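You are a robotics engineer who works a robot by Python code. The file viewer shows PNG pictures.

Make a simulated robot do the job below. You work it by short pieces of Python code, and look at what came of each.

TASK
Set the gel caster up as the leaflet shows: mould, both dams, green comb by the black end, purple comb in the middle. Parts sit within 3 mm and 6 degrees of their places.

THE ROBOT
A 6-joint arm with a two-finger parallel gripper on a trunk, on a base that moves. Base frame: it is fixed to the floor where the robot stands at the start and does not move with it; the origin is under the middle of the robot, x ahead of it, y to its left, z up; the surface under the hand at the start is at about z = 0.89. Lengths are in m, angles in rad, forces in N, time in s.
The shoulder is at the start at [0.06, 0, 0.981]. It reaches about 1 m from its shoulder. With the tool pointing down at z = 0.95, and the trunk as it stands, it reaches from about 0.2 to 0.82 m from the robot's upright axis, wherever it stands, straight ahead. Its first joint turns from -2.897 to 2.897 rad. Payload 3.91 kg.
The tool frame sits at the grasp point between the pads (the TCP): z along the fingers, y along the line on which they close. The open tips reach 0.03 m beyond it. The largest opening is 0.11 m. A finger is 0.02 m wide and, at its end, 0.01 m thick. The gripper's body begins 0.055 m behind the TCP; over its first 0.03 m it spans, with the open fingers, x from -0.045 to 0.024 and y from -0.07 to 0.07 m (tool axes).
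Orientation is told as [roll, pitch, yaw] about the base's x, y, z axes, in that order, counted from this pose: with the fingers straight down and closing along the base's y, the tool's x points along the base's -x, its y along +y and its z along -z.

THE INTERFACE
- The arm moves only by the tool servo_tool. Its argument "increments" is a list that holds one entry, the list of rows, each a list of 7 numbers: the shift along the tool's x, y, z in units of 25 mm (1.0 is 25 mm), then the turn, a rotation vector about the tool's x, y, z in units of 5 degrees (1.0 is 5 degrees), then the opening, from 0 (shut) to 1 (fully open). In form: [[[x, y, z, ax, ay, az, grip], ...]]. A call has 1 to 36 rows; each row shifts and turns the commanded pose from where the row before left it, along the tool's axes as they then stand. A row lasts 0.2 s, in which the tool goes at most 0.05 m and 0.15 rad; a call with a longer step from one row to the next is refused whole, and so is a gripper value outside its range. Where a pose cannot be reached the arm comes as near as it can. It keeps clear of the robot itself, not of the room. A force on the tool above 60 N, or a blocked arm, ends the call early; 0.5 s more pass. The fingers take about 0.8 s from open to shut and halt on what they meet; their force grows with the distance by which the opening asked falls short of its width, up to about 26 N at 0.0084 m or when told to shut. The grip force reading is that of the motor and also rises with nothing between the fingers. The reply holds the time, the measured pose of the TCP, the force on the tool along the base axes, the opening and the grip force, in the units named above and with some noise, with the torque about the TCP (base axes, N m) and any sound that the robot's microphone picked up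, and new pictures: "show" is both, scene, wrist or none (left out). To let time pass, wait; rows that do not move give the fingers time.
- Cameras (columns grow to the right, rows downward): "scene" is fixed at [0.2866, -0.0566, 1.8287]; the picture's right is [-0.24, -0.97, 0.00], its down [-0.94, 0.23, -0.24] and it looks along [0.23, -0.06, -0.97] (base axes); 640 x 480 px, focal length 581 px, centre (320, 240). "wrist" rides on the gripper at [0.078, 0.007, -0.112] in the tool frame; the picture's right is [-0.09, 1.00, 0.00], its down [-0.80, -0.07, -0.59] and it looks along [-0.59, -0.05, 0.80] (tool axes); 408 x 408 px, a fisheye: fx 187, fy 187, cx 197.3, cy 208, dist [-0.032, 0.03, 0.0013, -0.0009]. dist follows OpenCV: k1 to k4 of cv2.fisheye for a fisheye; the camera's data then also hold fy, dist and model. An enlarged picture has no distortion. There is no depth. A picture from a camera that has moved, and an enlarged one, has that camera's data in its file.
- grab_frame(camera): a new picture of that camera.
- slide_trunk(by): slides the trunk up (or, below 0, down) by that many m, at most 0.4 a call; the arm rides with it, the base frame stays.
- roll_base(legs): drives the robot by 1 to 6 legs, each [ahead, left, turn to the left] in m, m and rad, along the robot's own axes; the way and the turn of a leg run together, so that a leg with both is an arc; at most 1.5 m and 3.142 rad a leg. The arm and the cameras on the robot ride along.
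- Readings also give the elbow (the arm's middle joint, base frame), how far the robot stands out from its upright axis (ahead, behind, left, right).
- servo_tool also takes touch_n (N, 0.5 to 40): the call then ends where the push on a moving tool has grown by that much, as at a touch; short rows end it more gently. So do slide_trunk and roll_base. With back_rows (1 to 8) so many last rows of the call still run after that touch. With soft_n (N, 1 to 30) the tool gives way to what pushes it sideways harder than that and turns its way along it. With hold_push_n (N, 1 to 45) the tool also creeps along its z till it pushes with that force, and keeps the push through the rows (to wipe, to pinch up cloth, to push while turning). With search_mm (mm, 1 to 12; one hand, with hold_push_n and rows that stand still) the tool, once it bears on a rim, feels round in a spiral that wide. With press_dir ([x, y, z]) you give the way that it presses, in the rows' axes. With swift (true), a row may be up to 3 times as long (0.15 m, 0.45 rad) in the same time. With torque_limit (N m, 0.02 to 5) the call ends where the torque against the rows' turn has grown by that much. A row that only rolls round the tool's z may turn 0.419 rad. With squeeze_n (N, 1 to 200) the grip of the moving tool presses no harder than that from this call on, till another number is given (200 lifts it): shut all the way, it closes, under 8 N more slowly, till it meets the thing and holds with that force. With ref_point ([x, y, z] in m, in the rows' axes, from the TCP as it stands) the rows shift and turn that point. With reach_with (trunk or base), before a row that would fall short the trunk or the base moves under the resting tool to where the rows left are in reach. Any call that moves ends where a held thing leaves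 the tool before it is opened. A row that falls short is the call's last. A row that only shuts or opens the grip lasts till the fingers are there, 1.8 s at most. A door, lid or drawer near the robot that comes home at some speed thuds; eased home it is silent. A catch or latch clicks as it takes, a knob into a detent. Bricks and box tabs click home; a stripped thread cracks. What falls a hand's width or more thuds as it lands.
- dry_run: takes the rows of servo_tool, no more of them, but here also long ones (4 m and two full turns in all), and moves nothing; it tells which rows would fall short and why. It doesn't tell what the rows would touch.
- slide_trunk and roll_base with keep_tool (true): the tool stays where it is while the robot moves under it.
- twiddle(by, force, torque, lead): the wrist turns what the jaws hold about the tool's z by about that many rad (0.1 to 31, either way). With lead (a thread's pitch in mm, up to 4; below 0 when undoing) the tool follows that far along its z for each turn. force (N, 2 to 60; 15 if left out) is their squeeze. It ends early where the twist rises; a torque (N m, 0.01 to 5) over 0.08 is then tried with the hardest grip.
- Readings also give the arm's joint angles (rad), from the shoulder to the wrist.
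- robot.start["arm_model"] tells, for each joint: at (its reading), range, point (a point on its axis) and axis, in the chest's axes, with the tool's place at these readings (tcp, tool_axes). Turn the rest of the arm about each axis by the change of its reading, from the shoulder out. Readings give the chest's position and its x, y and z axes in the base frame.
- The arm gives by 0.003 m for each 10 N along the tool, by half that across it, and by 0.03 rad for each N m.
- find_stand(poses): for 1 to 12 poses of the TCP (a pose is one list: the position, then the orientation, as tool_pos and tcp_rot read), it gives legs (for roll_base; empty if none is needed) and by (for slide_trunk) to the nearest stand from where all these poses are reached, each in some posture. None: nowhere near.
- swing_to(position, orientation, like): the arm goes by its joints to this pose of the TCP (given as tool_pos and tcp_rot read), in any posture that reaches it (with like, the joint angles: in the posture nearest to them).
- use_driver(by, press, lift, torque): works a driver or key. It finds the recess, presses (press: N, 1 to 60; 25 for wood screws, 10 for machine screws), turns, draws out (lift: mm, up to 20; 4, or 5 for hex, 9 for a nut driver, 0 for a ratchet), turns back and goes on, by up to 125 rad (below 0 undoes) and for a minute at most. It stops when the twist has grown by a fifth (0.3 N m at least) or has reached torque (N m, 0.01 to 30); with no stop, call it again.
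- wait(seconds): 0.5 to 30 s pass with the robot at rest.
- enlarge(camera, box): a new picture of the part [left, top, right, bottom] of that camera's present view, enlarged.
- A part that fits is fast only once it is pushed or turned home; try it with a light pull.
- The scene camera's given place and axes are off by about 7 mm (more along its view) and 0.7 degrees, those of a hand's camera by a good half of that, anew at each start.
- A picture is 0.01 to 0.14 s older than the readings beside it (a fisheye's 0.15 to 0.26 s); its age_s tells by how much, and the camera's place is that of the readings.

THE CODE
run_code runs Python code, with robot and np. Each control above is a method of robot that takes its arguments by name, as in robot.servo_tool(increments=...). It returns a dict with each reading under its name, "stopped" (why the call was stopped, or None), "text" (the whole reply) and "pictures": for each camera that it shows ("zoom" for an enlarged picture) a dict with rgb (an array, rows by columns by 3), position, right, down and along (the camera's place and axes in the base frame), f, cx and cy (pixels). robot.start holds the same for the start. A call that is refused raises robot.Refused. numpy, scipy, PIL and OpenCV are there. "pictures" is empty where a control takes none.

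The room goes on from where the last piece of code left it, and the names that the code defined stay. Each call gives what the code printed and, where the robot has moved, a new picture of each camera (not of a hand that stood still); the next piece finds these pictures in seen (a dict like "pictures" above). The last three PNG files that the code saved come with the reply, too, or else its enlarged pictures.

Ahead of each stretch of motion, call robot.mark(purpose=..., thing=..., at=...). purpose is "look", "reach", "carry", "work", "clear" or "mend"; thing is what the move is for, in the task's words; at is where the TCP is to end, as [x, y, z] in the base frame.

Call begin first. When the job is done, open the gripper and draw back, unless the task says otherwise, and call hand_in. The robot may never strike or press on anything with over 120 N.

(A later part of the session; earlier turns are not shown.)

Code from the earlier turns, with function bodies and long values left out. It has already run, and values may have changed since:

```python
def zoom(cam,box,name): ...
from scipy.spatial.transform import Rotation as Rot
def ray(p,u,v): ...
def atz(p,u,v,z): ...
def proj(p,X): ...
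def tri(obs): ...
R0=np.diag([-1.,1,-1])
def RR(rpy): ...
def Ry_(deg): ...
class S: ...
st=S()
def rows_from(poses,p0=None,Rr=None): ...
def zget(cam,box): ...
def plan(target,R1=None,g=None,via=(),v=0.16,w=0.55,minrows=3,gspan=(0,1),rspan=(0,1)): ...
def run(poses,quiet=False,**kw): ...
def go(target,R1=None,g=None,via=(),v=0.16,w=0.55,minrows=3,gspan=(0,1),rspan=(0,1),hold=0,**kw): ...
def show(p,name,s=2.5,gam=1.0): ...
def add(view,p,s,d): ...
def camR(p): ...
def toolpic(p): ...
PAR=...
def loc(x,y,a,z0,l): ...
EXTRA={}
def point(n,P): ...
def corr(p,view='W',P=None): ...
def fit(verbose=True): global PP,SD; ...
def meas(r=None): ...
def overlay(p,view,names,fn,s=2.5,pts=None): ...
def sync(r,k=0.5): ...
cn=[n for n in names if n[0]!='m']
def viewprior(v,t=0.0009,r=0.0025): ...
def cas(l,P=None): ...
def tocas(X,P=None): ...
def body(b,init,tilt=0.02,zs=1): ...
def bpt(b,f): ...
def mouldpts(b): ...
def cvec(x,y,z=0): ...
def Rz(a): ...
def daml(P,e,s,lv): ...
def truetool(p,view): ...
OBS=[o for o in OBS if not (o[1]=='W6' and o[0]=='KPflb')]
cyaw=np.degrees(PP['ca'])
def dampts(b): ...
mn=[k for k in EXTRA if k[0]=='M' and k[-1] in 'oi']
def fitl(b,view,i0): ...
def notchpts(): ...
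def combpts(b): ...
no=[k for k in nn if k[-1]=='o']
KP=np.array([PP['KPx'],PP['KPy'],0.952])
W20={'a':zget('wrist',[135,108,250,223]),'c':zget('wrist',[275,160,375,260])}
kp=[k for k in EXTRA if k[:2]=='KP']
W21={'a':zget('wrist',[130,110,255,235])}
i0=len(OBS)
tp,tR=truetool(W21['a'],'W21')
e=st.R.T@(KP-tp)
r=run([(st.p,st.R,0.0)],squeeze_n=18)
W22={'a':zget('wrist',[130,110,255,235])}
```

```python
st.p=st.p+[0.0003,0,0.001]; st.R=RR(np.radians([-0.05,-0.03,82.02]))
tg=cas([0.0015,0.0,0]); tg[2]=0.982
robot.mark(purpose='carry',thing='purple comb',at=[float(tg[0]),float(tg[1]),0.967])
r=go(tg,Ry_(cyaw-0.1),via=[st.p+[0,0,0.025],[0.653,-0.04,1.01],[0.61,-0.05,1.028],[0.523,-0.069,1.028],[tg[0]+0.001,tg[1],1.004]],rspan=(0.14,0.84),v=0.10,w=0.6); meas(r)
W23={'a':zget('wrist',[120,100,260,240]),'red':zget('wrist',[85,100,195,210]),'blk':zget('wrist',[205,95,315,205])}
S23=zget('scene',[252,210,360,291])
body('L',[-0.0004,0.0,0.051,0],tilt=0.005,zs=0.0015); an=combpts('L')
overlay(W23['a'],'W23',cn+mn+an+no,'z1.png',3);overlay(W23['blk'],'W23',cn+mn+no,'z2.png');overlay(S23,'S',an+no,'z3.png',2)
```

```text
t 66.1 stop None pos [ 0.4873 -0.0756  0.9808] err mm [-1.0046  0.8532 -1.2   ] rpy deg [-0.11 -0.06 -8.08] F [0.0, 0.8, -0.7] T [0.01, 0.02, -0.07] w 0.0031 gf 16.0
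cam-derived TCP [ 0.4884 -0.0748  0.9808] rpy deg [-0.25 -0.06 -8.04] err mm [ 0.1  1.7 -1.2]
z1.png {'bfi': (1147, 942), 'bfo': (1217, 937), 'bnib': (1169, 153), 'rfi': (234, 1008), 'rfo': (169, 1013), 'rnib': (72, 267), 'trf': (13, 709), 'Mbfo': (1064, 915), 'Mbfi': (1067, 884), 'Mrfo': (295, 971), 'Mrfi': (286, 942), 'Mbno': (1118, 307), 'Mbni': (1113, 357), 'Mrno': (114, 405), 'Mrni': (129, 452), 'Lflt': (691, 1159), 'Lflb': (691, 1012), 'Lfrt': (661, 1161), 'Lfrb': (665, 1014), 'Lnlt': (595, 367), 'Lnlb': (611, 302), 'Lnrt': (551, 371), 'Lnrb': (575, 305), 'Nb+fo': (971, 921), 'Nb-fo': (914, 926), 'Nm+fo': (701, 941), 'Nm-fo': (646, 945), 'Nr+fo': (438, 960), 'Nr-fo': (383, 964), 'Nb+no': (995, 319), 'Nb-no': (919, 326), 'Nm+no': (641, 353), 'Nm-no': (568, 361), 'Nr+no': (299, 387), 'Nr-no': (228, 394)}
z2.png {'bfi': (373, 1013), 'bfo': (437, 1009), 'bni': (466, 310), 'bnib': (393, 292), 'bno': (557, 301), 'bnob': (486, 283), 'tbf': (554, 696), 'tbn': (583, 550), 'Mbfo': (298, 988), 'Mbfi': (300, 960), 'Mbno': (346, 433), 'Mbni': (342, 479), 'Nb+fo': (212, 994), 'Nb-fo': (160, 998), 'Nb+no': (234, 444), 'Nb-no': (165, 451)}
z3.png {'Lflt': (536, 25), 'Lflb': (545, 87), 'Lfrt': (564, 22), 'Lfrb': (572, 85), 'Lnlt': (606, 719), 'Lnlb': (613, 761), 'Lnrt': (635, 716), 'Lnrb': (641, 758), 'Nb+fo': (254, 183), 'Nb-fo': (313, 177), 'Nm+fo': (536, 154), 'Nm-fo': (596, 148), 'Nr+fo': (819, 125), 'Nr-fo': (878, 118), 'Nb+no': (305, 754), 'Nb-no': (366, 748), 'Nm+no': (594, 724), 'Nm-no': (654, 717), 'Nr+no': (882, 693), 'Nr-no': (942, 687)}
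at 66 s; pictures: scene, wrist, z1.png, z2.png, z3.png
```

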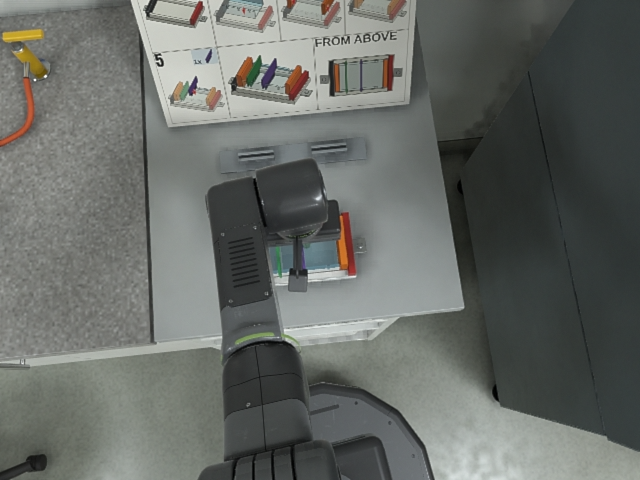

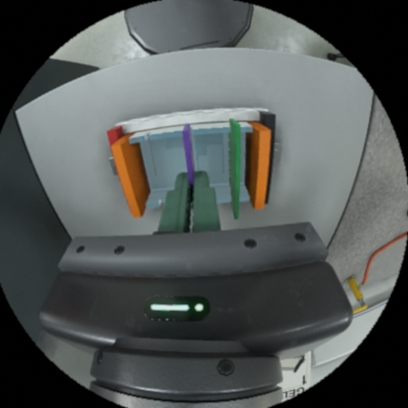

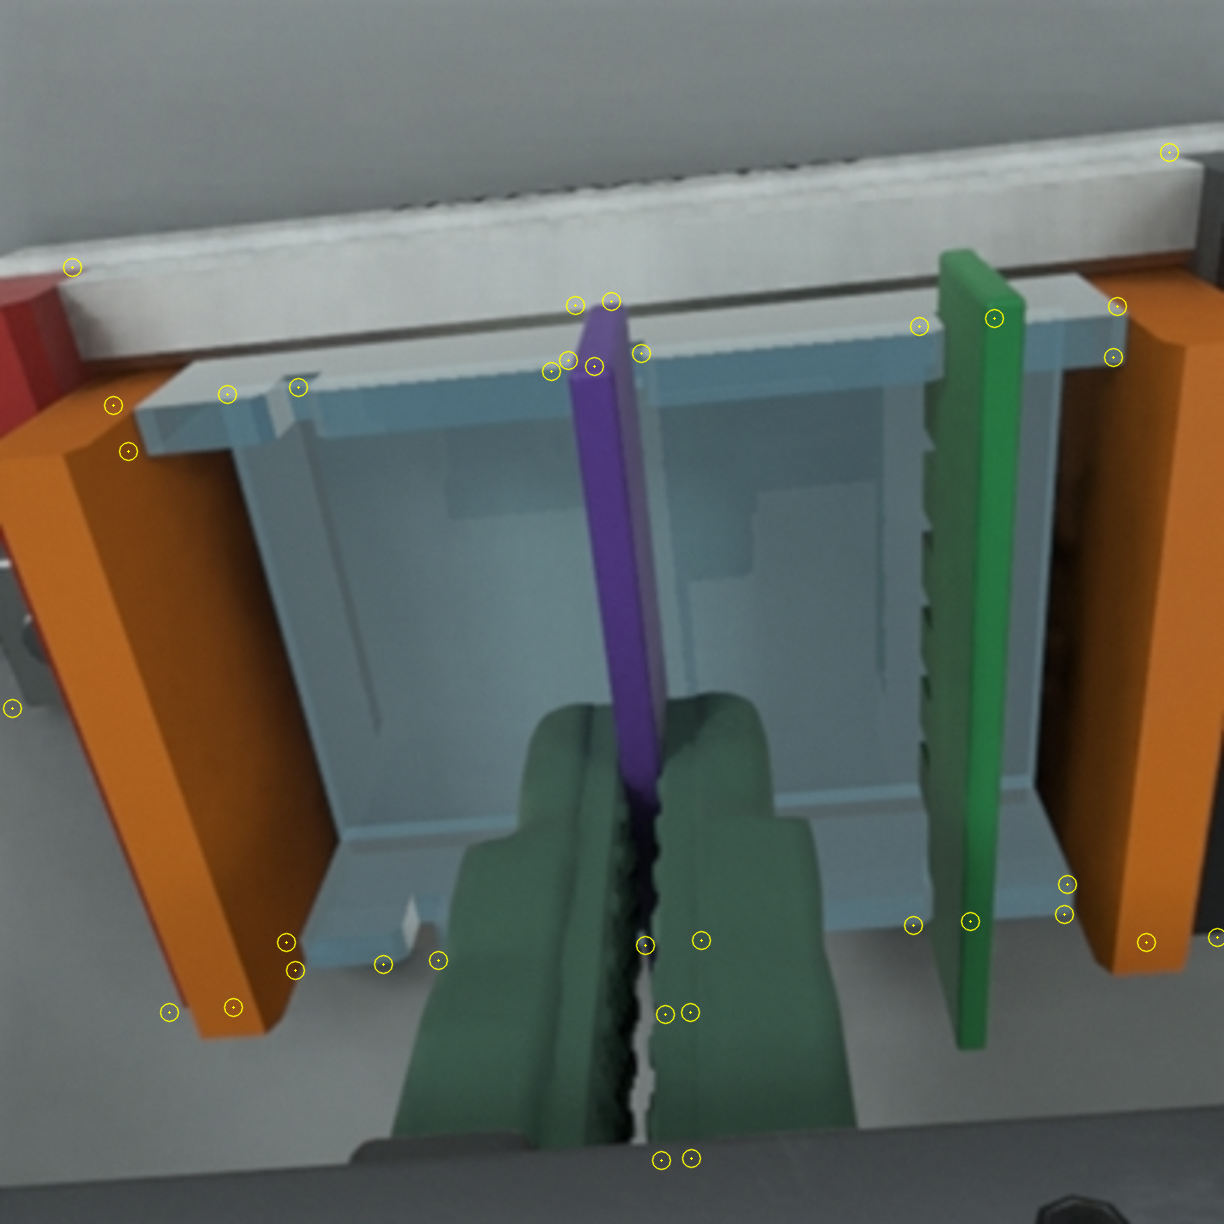

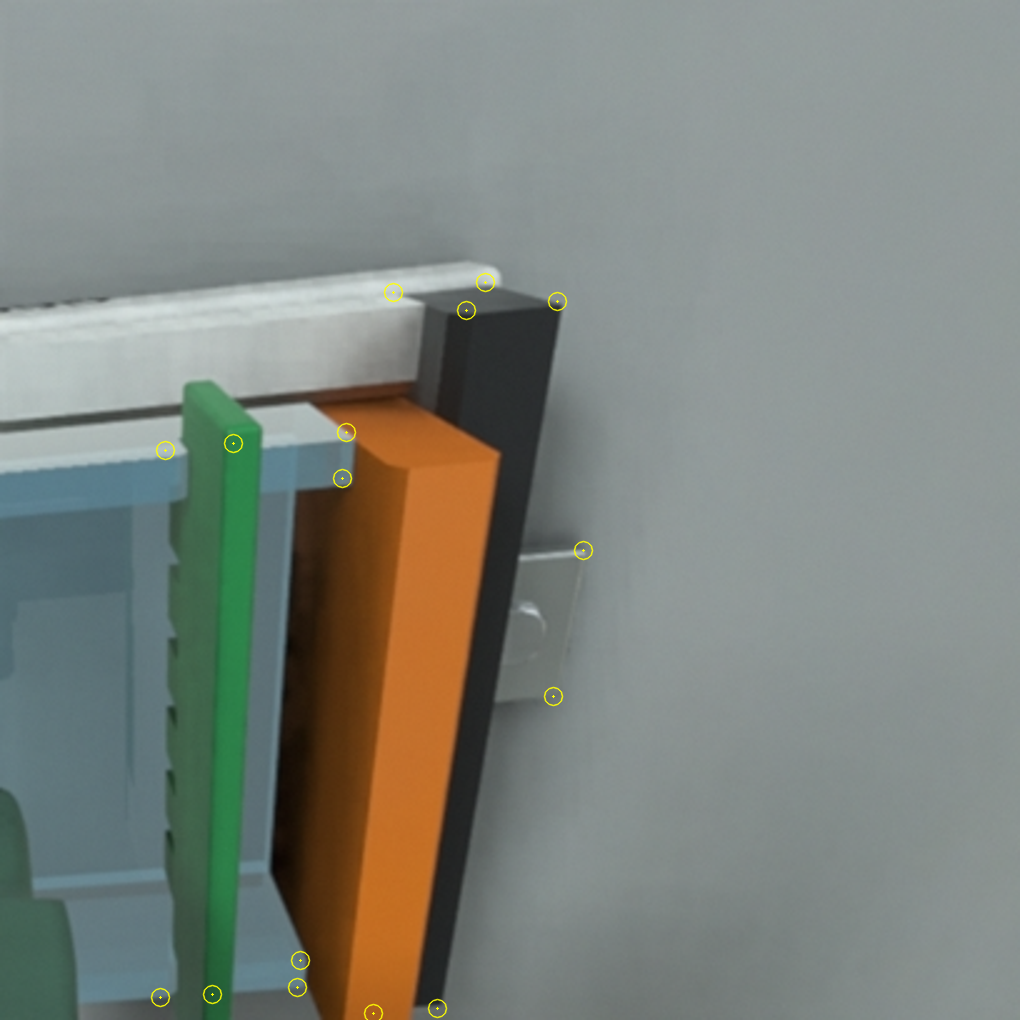

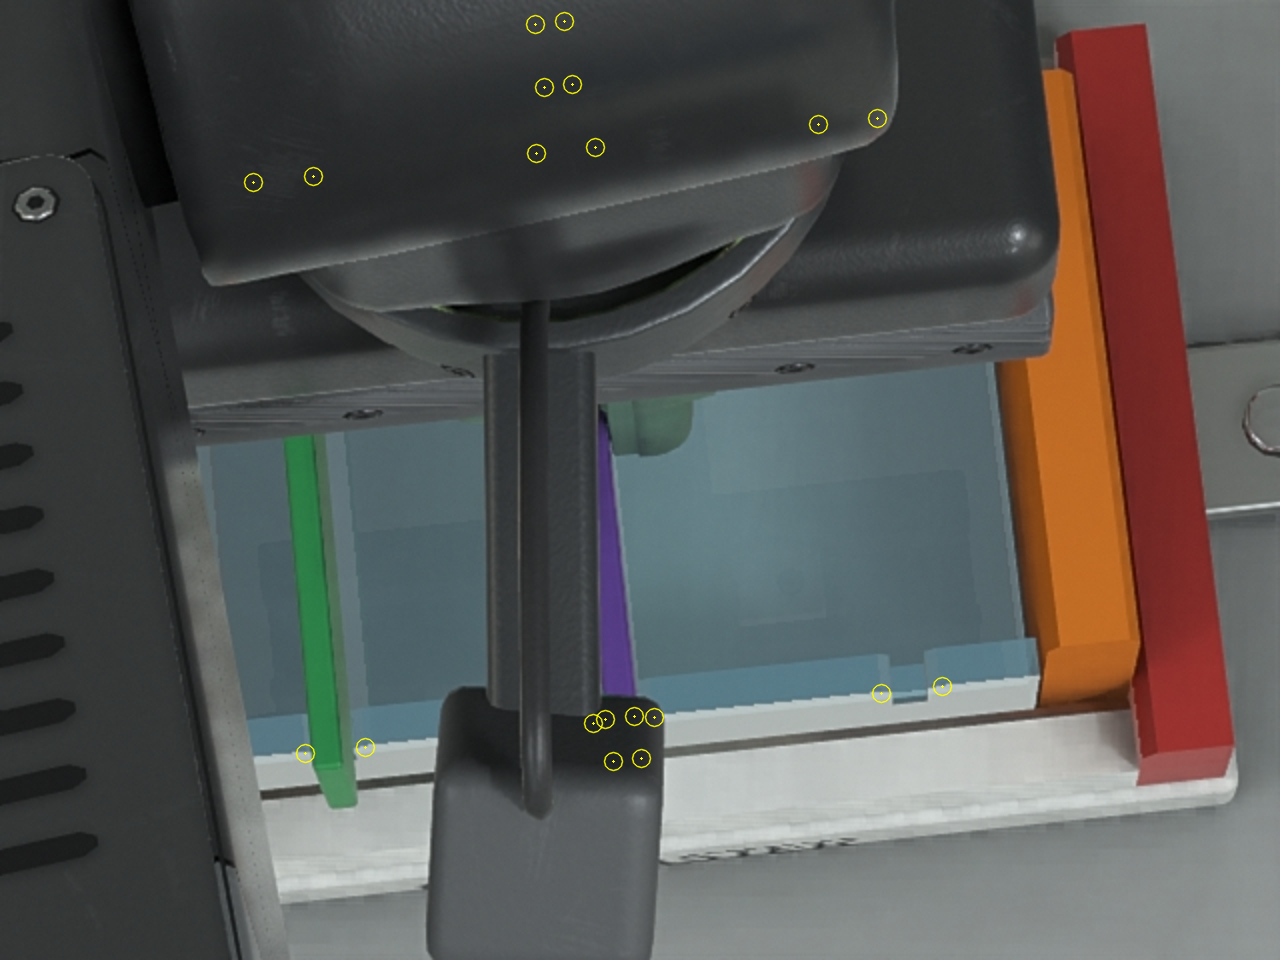

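```python
i0=len(OBS); viewprior('W23',0.0015,0.003); PAR['Lr2']=(0.0,0.004); PP['Mx']=-0.0004; PP['My']=0.0001
add('W23',W23['a'],3,{'Mrno':(136,409),'Mrni':(151,455),'Mbno':(1127,314),'Mbni':(1122,364),'Mrfo':(308,968),'rnib':(92,272),'bnib':(1178,160)})
add('W23',W23['blk'],2.5,{'bno':(562,308),'bni':(471,317),'bnob':(491,288),'tbn':(585,549),'bfo':(441,1005),'Mbno':(354,439)})
add('W23',W23['a'],3,{'Lnrt':(569,377),'Lnlt':(612,373),'Lnrb':(591,308),'Lnlb':(626,304)})
fitl(['L'],'W23',i0)
tp,tR=truetool(W23['a'],'W23'); print(tp,Rot.from_matrix(tR@R0).as_euler('xyz',degrees=True),st.p,tocas(tp))
sc=corr(S23,'S'); print([tocas(atz(sc,u/2,v/2,PP['z0']+0.051))*1000 for u,v in [(636,695),(613,460)]])
```

```text
rms 0.6148505026815032 []
Lx -0.7±0.3; Ly -0.0±0.3; Lz 51.5±1.4; Lr0 1.4±3.9; Lr1 3.7±4.0; Lr2 0.0±4.0; W23_t0 -1.4±0.4; W23_t1 -1.1±0.4; W23_t2 1.9±0.2; W23_r0 -1.0±1.9; W23_r1 -1.8±2.0; W23_r2 0.5±0.9
[ 0.4872 -0.076   0.9828] [-0.2946 -0.1734 -8.0043] [ 0.4883 -0.0765  0.982 ] [0.0003 0.0003 0.0955]
[array([-37.7716,  -2.0076,  51.    ]), array([-6.221 , -2.1382, 51.    ])]
at 66 s; pictures: none, as the robot has not moved
```

```python
st.p=tp.copy()
d=cvec(-0.1,-0.1); p0=st.p.copy()
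robot.mark(purpose='carry',thing='purple comb',at=list(map(float,p0+d+[0,0,-0.0165])))
ps=[(p0+d+[0,0,-z/1000],st.R,0) for z in (2,4.5,7,9.5,12,14,15.7,17.2,18.5)]
r=run(ps,touch_n=4); meas(r)
W24={'a':zget('wrist',[120,100,260,240])}; S24=zget('scene',[252,210,360,291])
body('O',[-0.0004,0.0,0.036,0],tilt=0.005,zs=0.002); an=combpts('O')
overlay(W24['a'],'W24',cn+mn+an+no,'z1.png',3);overlay(S24,'S',an+no,'z3.png',2)
```

```text
t 68.3 stop stopped in row 9: the force on the tool changed by as much as was asked; the commanded pose now lies on the row's line, as far along as the tool got pos [ 0.4881 -0.0762  0.9667] err mm [ 1.0628 -0.155   2.404 ] rpy deg [-0.11 -0.06 -8.08] F [0.7, -0.3, 0.2] T [0.04, 0.06, -0.01] w 0.0031 gf 16.3
t: 68.3
tool_pos: [0.4881, -0.0762, 0.9667]
tcp_rot: [-0.002, -0.001, -0.141]
wrist_force: [0.7, -0.3, 0.2]
wrist_torque: [0.04, 0.06, -0.01]
grip_width: 0.0031
grasp_force: 16.3
joint angles: [0.024, 0.442, 0.0, 1.639, -0.002, 1.059, 0.115]
elbow: [0.1973, -0.0017, 1.3912]
joints allow a turn about the tool's z of: [2.793, -3.142]
trunk travel left (down, up): [-0.396, 0.144]
robot x, y, heading: [0.0025, -0.0027, 0.002]
stands out: [0.534, 0.28, 0.28, 0.28]
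chest position: [0.0006, 0.0002, 0.9816]
chest axes: [[1.0, 0.0, -0.0009], [0.0, 1.0, 0.0001], [0.0009, -0.0001, 1.0]]
stopped in row 9: the force on the tool changed by as much as was asked; the commanded pose now lies on the row's line, as far along as the tool got
cam-derived TCP [ 0.4892 -0.0767  0.9659] rpy deg [-0.11 -0.02 -8.04] err mm [ 1.1 -0.5 -0.8]
z1.png {'bfi': (1189, 995), 'bnib': (1223, 153), 'rfi': (214, 1065), 'rfo': (145, 1069), 'rnib': (34, 277), 'Mbfo': (1104, 970), 'Mbfi': (1108, 939), 'Mrfo': (280, 1029), 'Mrfi': (270, 1000), 'Mbno': (1177, 323), 'Mbni': (1170, 378), 'Mrno': (77, 431), 'Mrni': (94, 481), 'Oflt': (704, 1150), 'Oflb': (702, 1005), 'Ofrt': (675, 1152), 'Ofrb': (676, 1007), 'Onlt': (614, 350), 'Onlb': (626, 288), 'Onrt': (570, 354), 'Onrb': (590, 291), 'Nb+fo': (1004, 977), 'Nb-fo': (943, 982), 'Nm+fo': (715, 998), 'Nm-fo': (655, 1002), 'Nr+fo': (433, 1018), 'Nr-fo': (375, 1023), 'Nb+no': (1041, 336), 'Nb-no': (959, 344), 'Nm+no': (654, 374), 'Nm-no': (574, 382), 'Nr+no': (279, 411), 'Nr-no': (201, 418)}
z3.png {'Oflt': (540, 57), 'Oflb': (549, 118), 'Ofrt': (568, 54), 'Ofrb': (576, 115), 'Onlt': (610, 741), 'Onlb': (616, 781), 'Onrt': (638, 738), 'Onrb': (644, 779), 'Nb+fo': (252, 182), 'Nb-fo': (312, 176), 'Nm+fo': (535, 153), 'Nm-fo': (595, 147), 'Nr+fo': (817, 124), 'Nr-fo': (877, 117), 'Nb+no': (304, 753), 'Nb-no': (365, 746), 'Nm+no': (593, 723), 'Nm-no': (653, 716), 'Nr+no': (880, 692), 'Nr-no': (941, 686)}
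at 68 s; pictures: scene, wrist, z1.png, z3.png
```

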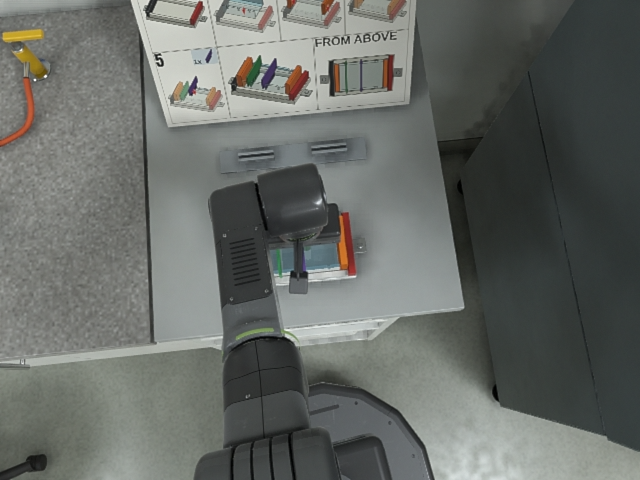

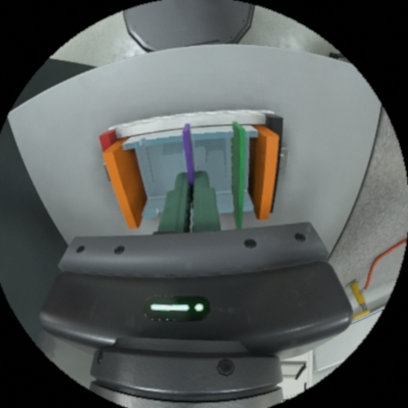

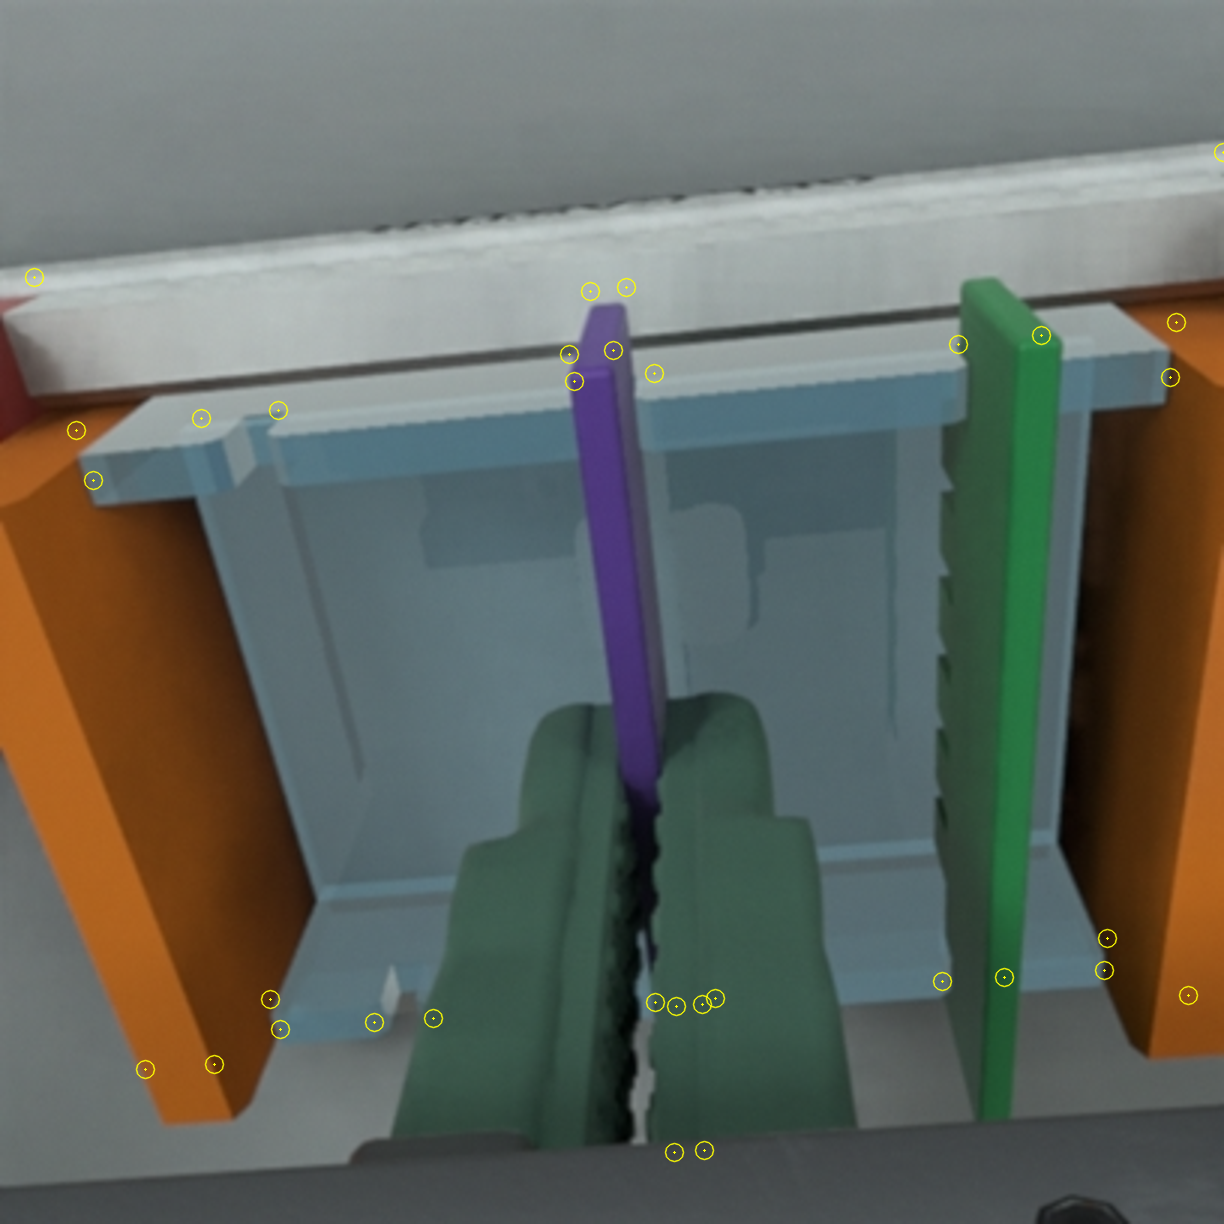

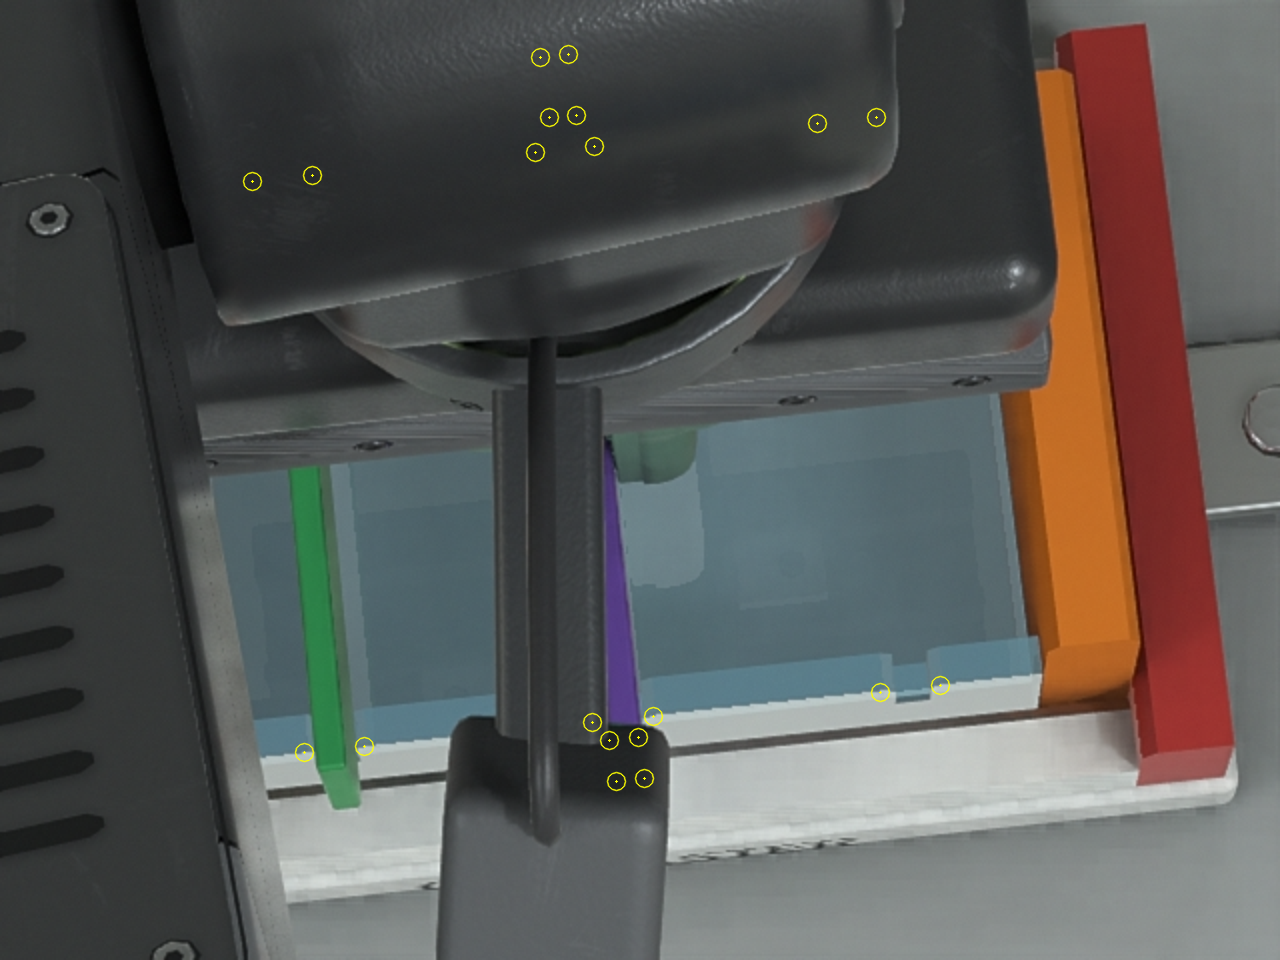

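```python
st.p=np.array([0.488,-0.0763,0.9664])
tg=[0.475,0.06,1.10]
robot.mark(purpose='clear',thing='purple comb',at=tg)
r=run([(st.p,st.R,0.17)])
r=go(tg,g=1.0,via=[st.p+[0,0,0.032],[0.486,-0.055,1.04]],gspan=(0.2,0.95),v=0.11); meas(r)
SF=zget('scene',[248,209,356,290]); WF=zget('wrist',[72,100,172,200])
show(SF,'z1.png',2); show(WF,'z2.png',3)
```

```text
t 69.1 stop None pos [ 0.488  -0.0761  0.9662] err mm [ 0.   0.2 -0.2] rpy deg [-0.11 -0.06 -8.08] F [-0.1, -0.3, 0.0] T [0.04, -0.01, 0.02] w 0.019 gf 0.0
   mean force: [0.2, 0.25, 0.2]
t 72.3 stop None pos [0.4753 0.0603 1.1004] err mm [0.3 0.3 0.4] rpy deg [-0.23 -0.17 -8.19] F [0.1, -1.1, 0.5] T [0.01, 0.03, 0.0] w 0.1085 gf 0.1
cam-derived TCP [0.4747 0.0594 1.1   ] rpy deg [-0.23 -0.2  -8.24] err mm [-0.3 -0.6 -0. ]
at 72 s; pictures: scene, wrist, z1.png, z2.png
```

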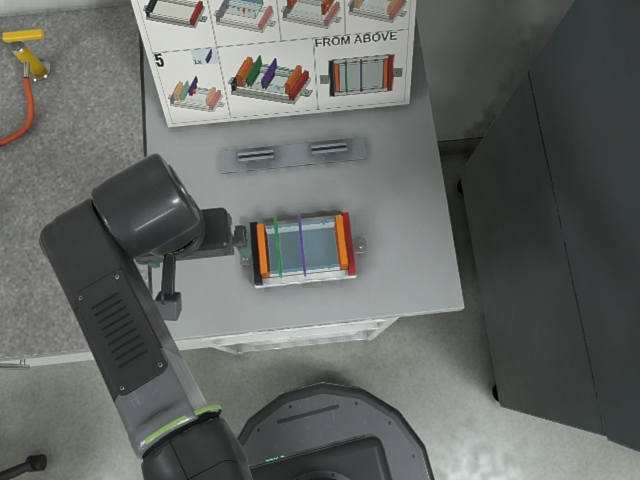

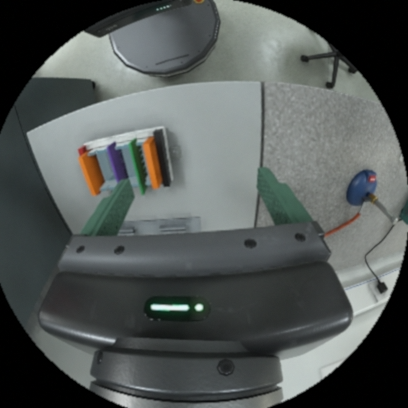

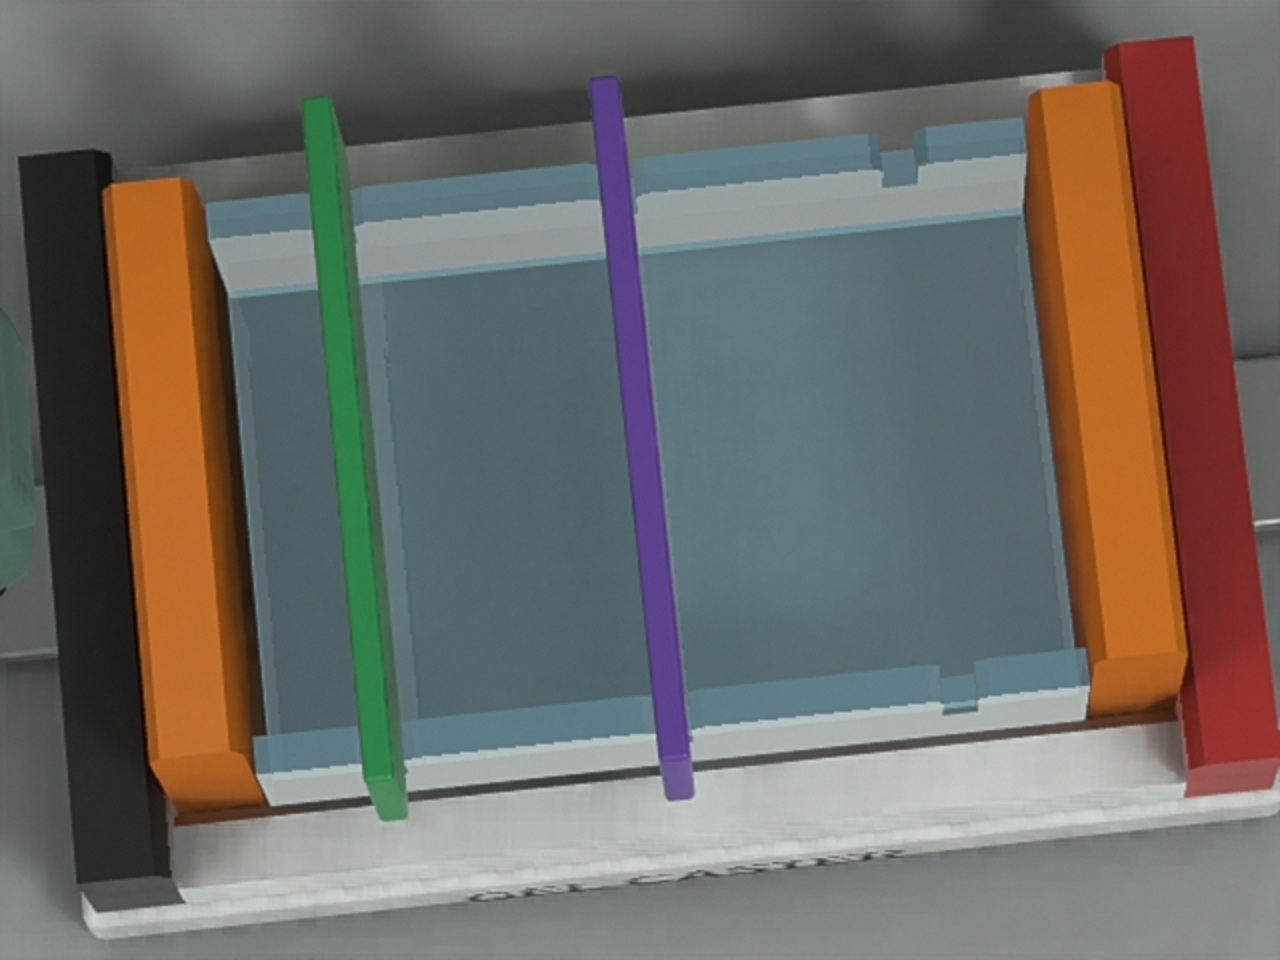

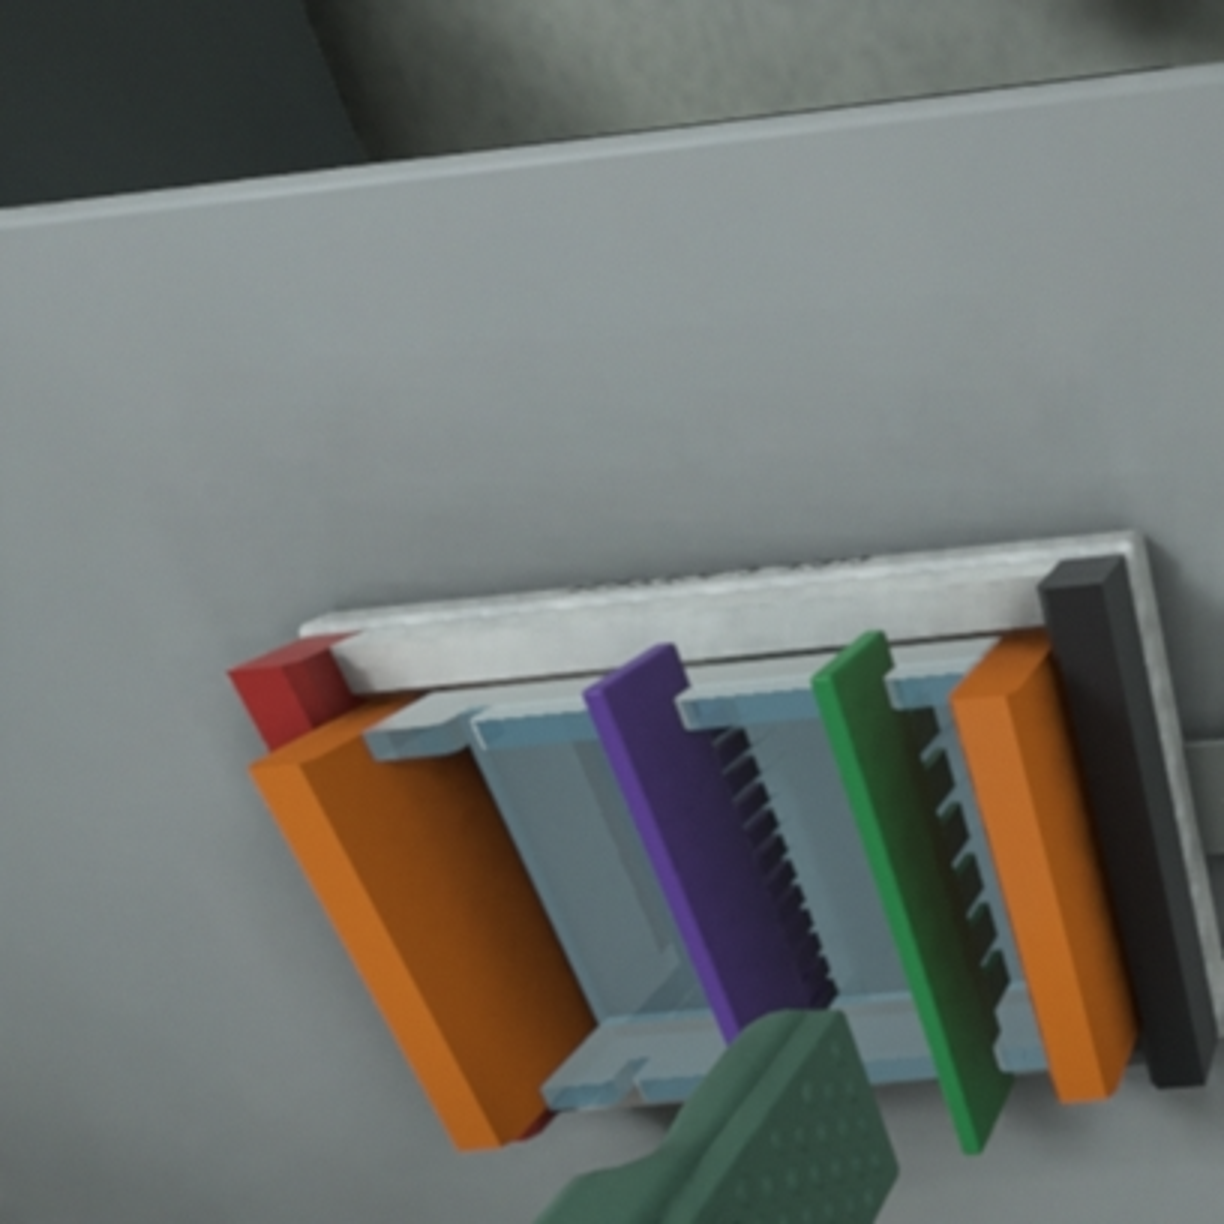

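```python
i0=len(OBS); viewprior('WF',0.0015,0.003)
for b,init in {'Qg':[0,0.038,0.036,0],'Qp':[0,0,0.036,0],'Qb':[0,0.0615,0.012,0],'Qr':[0,-0.0615,0.012,0],'Qm':[0,0,0.012,0]}.items(): body(b,init,tilt=0.02)
combpts('Qg');combpts('Qp');dampts('Qb');dampts('Qr');mouldpts('Qm')
add('WF',WF,3,{'rno':(227,671),'rnob':(308,637),'bno':(1104,584),'bnob':(1123,556),'bfo':(1203,1086),'rnib':(364,631)})
add('WF',WF,3,{'Qgnrt':(810,679),'Qgnlb':(885,630),'Qgfrt':(961,1154),'Qgflt':(981,1153),'Qpnrt':(583,691),'Qpnlb':(674,642),'Qbnr3':(956,701),'Qbnl3':(1009,696),'Qbfr3':(1063,1104),'Qbfl3':(1107,1101),'Qrnr3':(249,769),'Qrfr3':(459,1151),'Qrfl3':(499,1148),'Qmrno':(364,734),'Qmrfo':(552,1110)})
add('S',SF,2,{'Qgflt':(302,98),'Qgfrt':(331,95),'Qgnlt':(364,781),'Qgnrt':(393,778),'Qgnrb':(408,818),'Qpflt':(589,77),'Qpfrt':(618,75),'Qpnlt':(660,760),'Qpnrt':(689,757),'Qpnrb':(694,798),
 'Qbfl3':(112,184),'Qbfr3':(180,177),'Qbnl3':(160,758),'Qbnr3':(230,751),'Qrfl3':(1042,88),'Qrfr3':(1110,81),'Qrnl3':(1108,658),'Qrnr3':(1178,651),'Qmbfo':(206,204),'Qmrfo':(1023,117),'Qmbno':(257,775),'Qmrno':(1089,686)})
fitl(['Qg','Qp','Qb','Qr','Qm'],'WF',i0)
```

```text
rms 0.48969654205028873 []
Qgx 0.1±0.2; Qgy 37.6±0.2; Qgz 34.3±0.5; Qgr0 0.1±5.8; Qgr1 3.6±4.5; Qgr2 -0.6±1.6; Qpx -1.2±0.2; Qpy -0.2±0.2; Qpz 34.3±0.6; Qpr0 0.3±6.0; Qpr1 2.0±5.0; Qpr2 2.0±1.7; Qbx 0.2±0.4; Qby 61.3±0.9; Qbz 10.7±0.6; Qbr0 1.9±18.9; Qbr1 -10.2±6.9; Qbr2 -0.5±1.9; Qrx -0.5±0.3; Qry -61.7±0.9; Qrz 11.4±0.4; Qrr0 2.9±18.8; Qrr1 -0.1±6.0; Qrr2 -0.8±2.1; Qmx -0.2±0.2; Qmy -0.5±0.2; Qmz 11.4±0.5; Qmr0 -6.8±8.4; Qmr1 -1.7±6.4; Qmr2 1.4±1.7; WF_t0 -1.5±0.6; WF_t1 0.6±0.7; WF_t2 -0.1±0.6; WF_r0 0.4±2.2; WF_r1 0.7±2.1; WF_r2 3.1±1.1
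at 72 s; pictures: none, as the robot has not moved
```

Request:
hand_in()

```text
Handed in.
```

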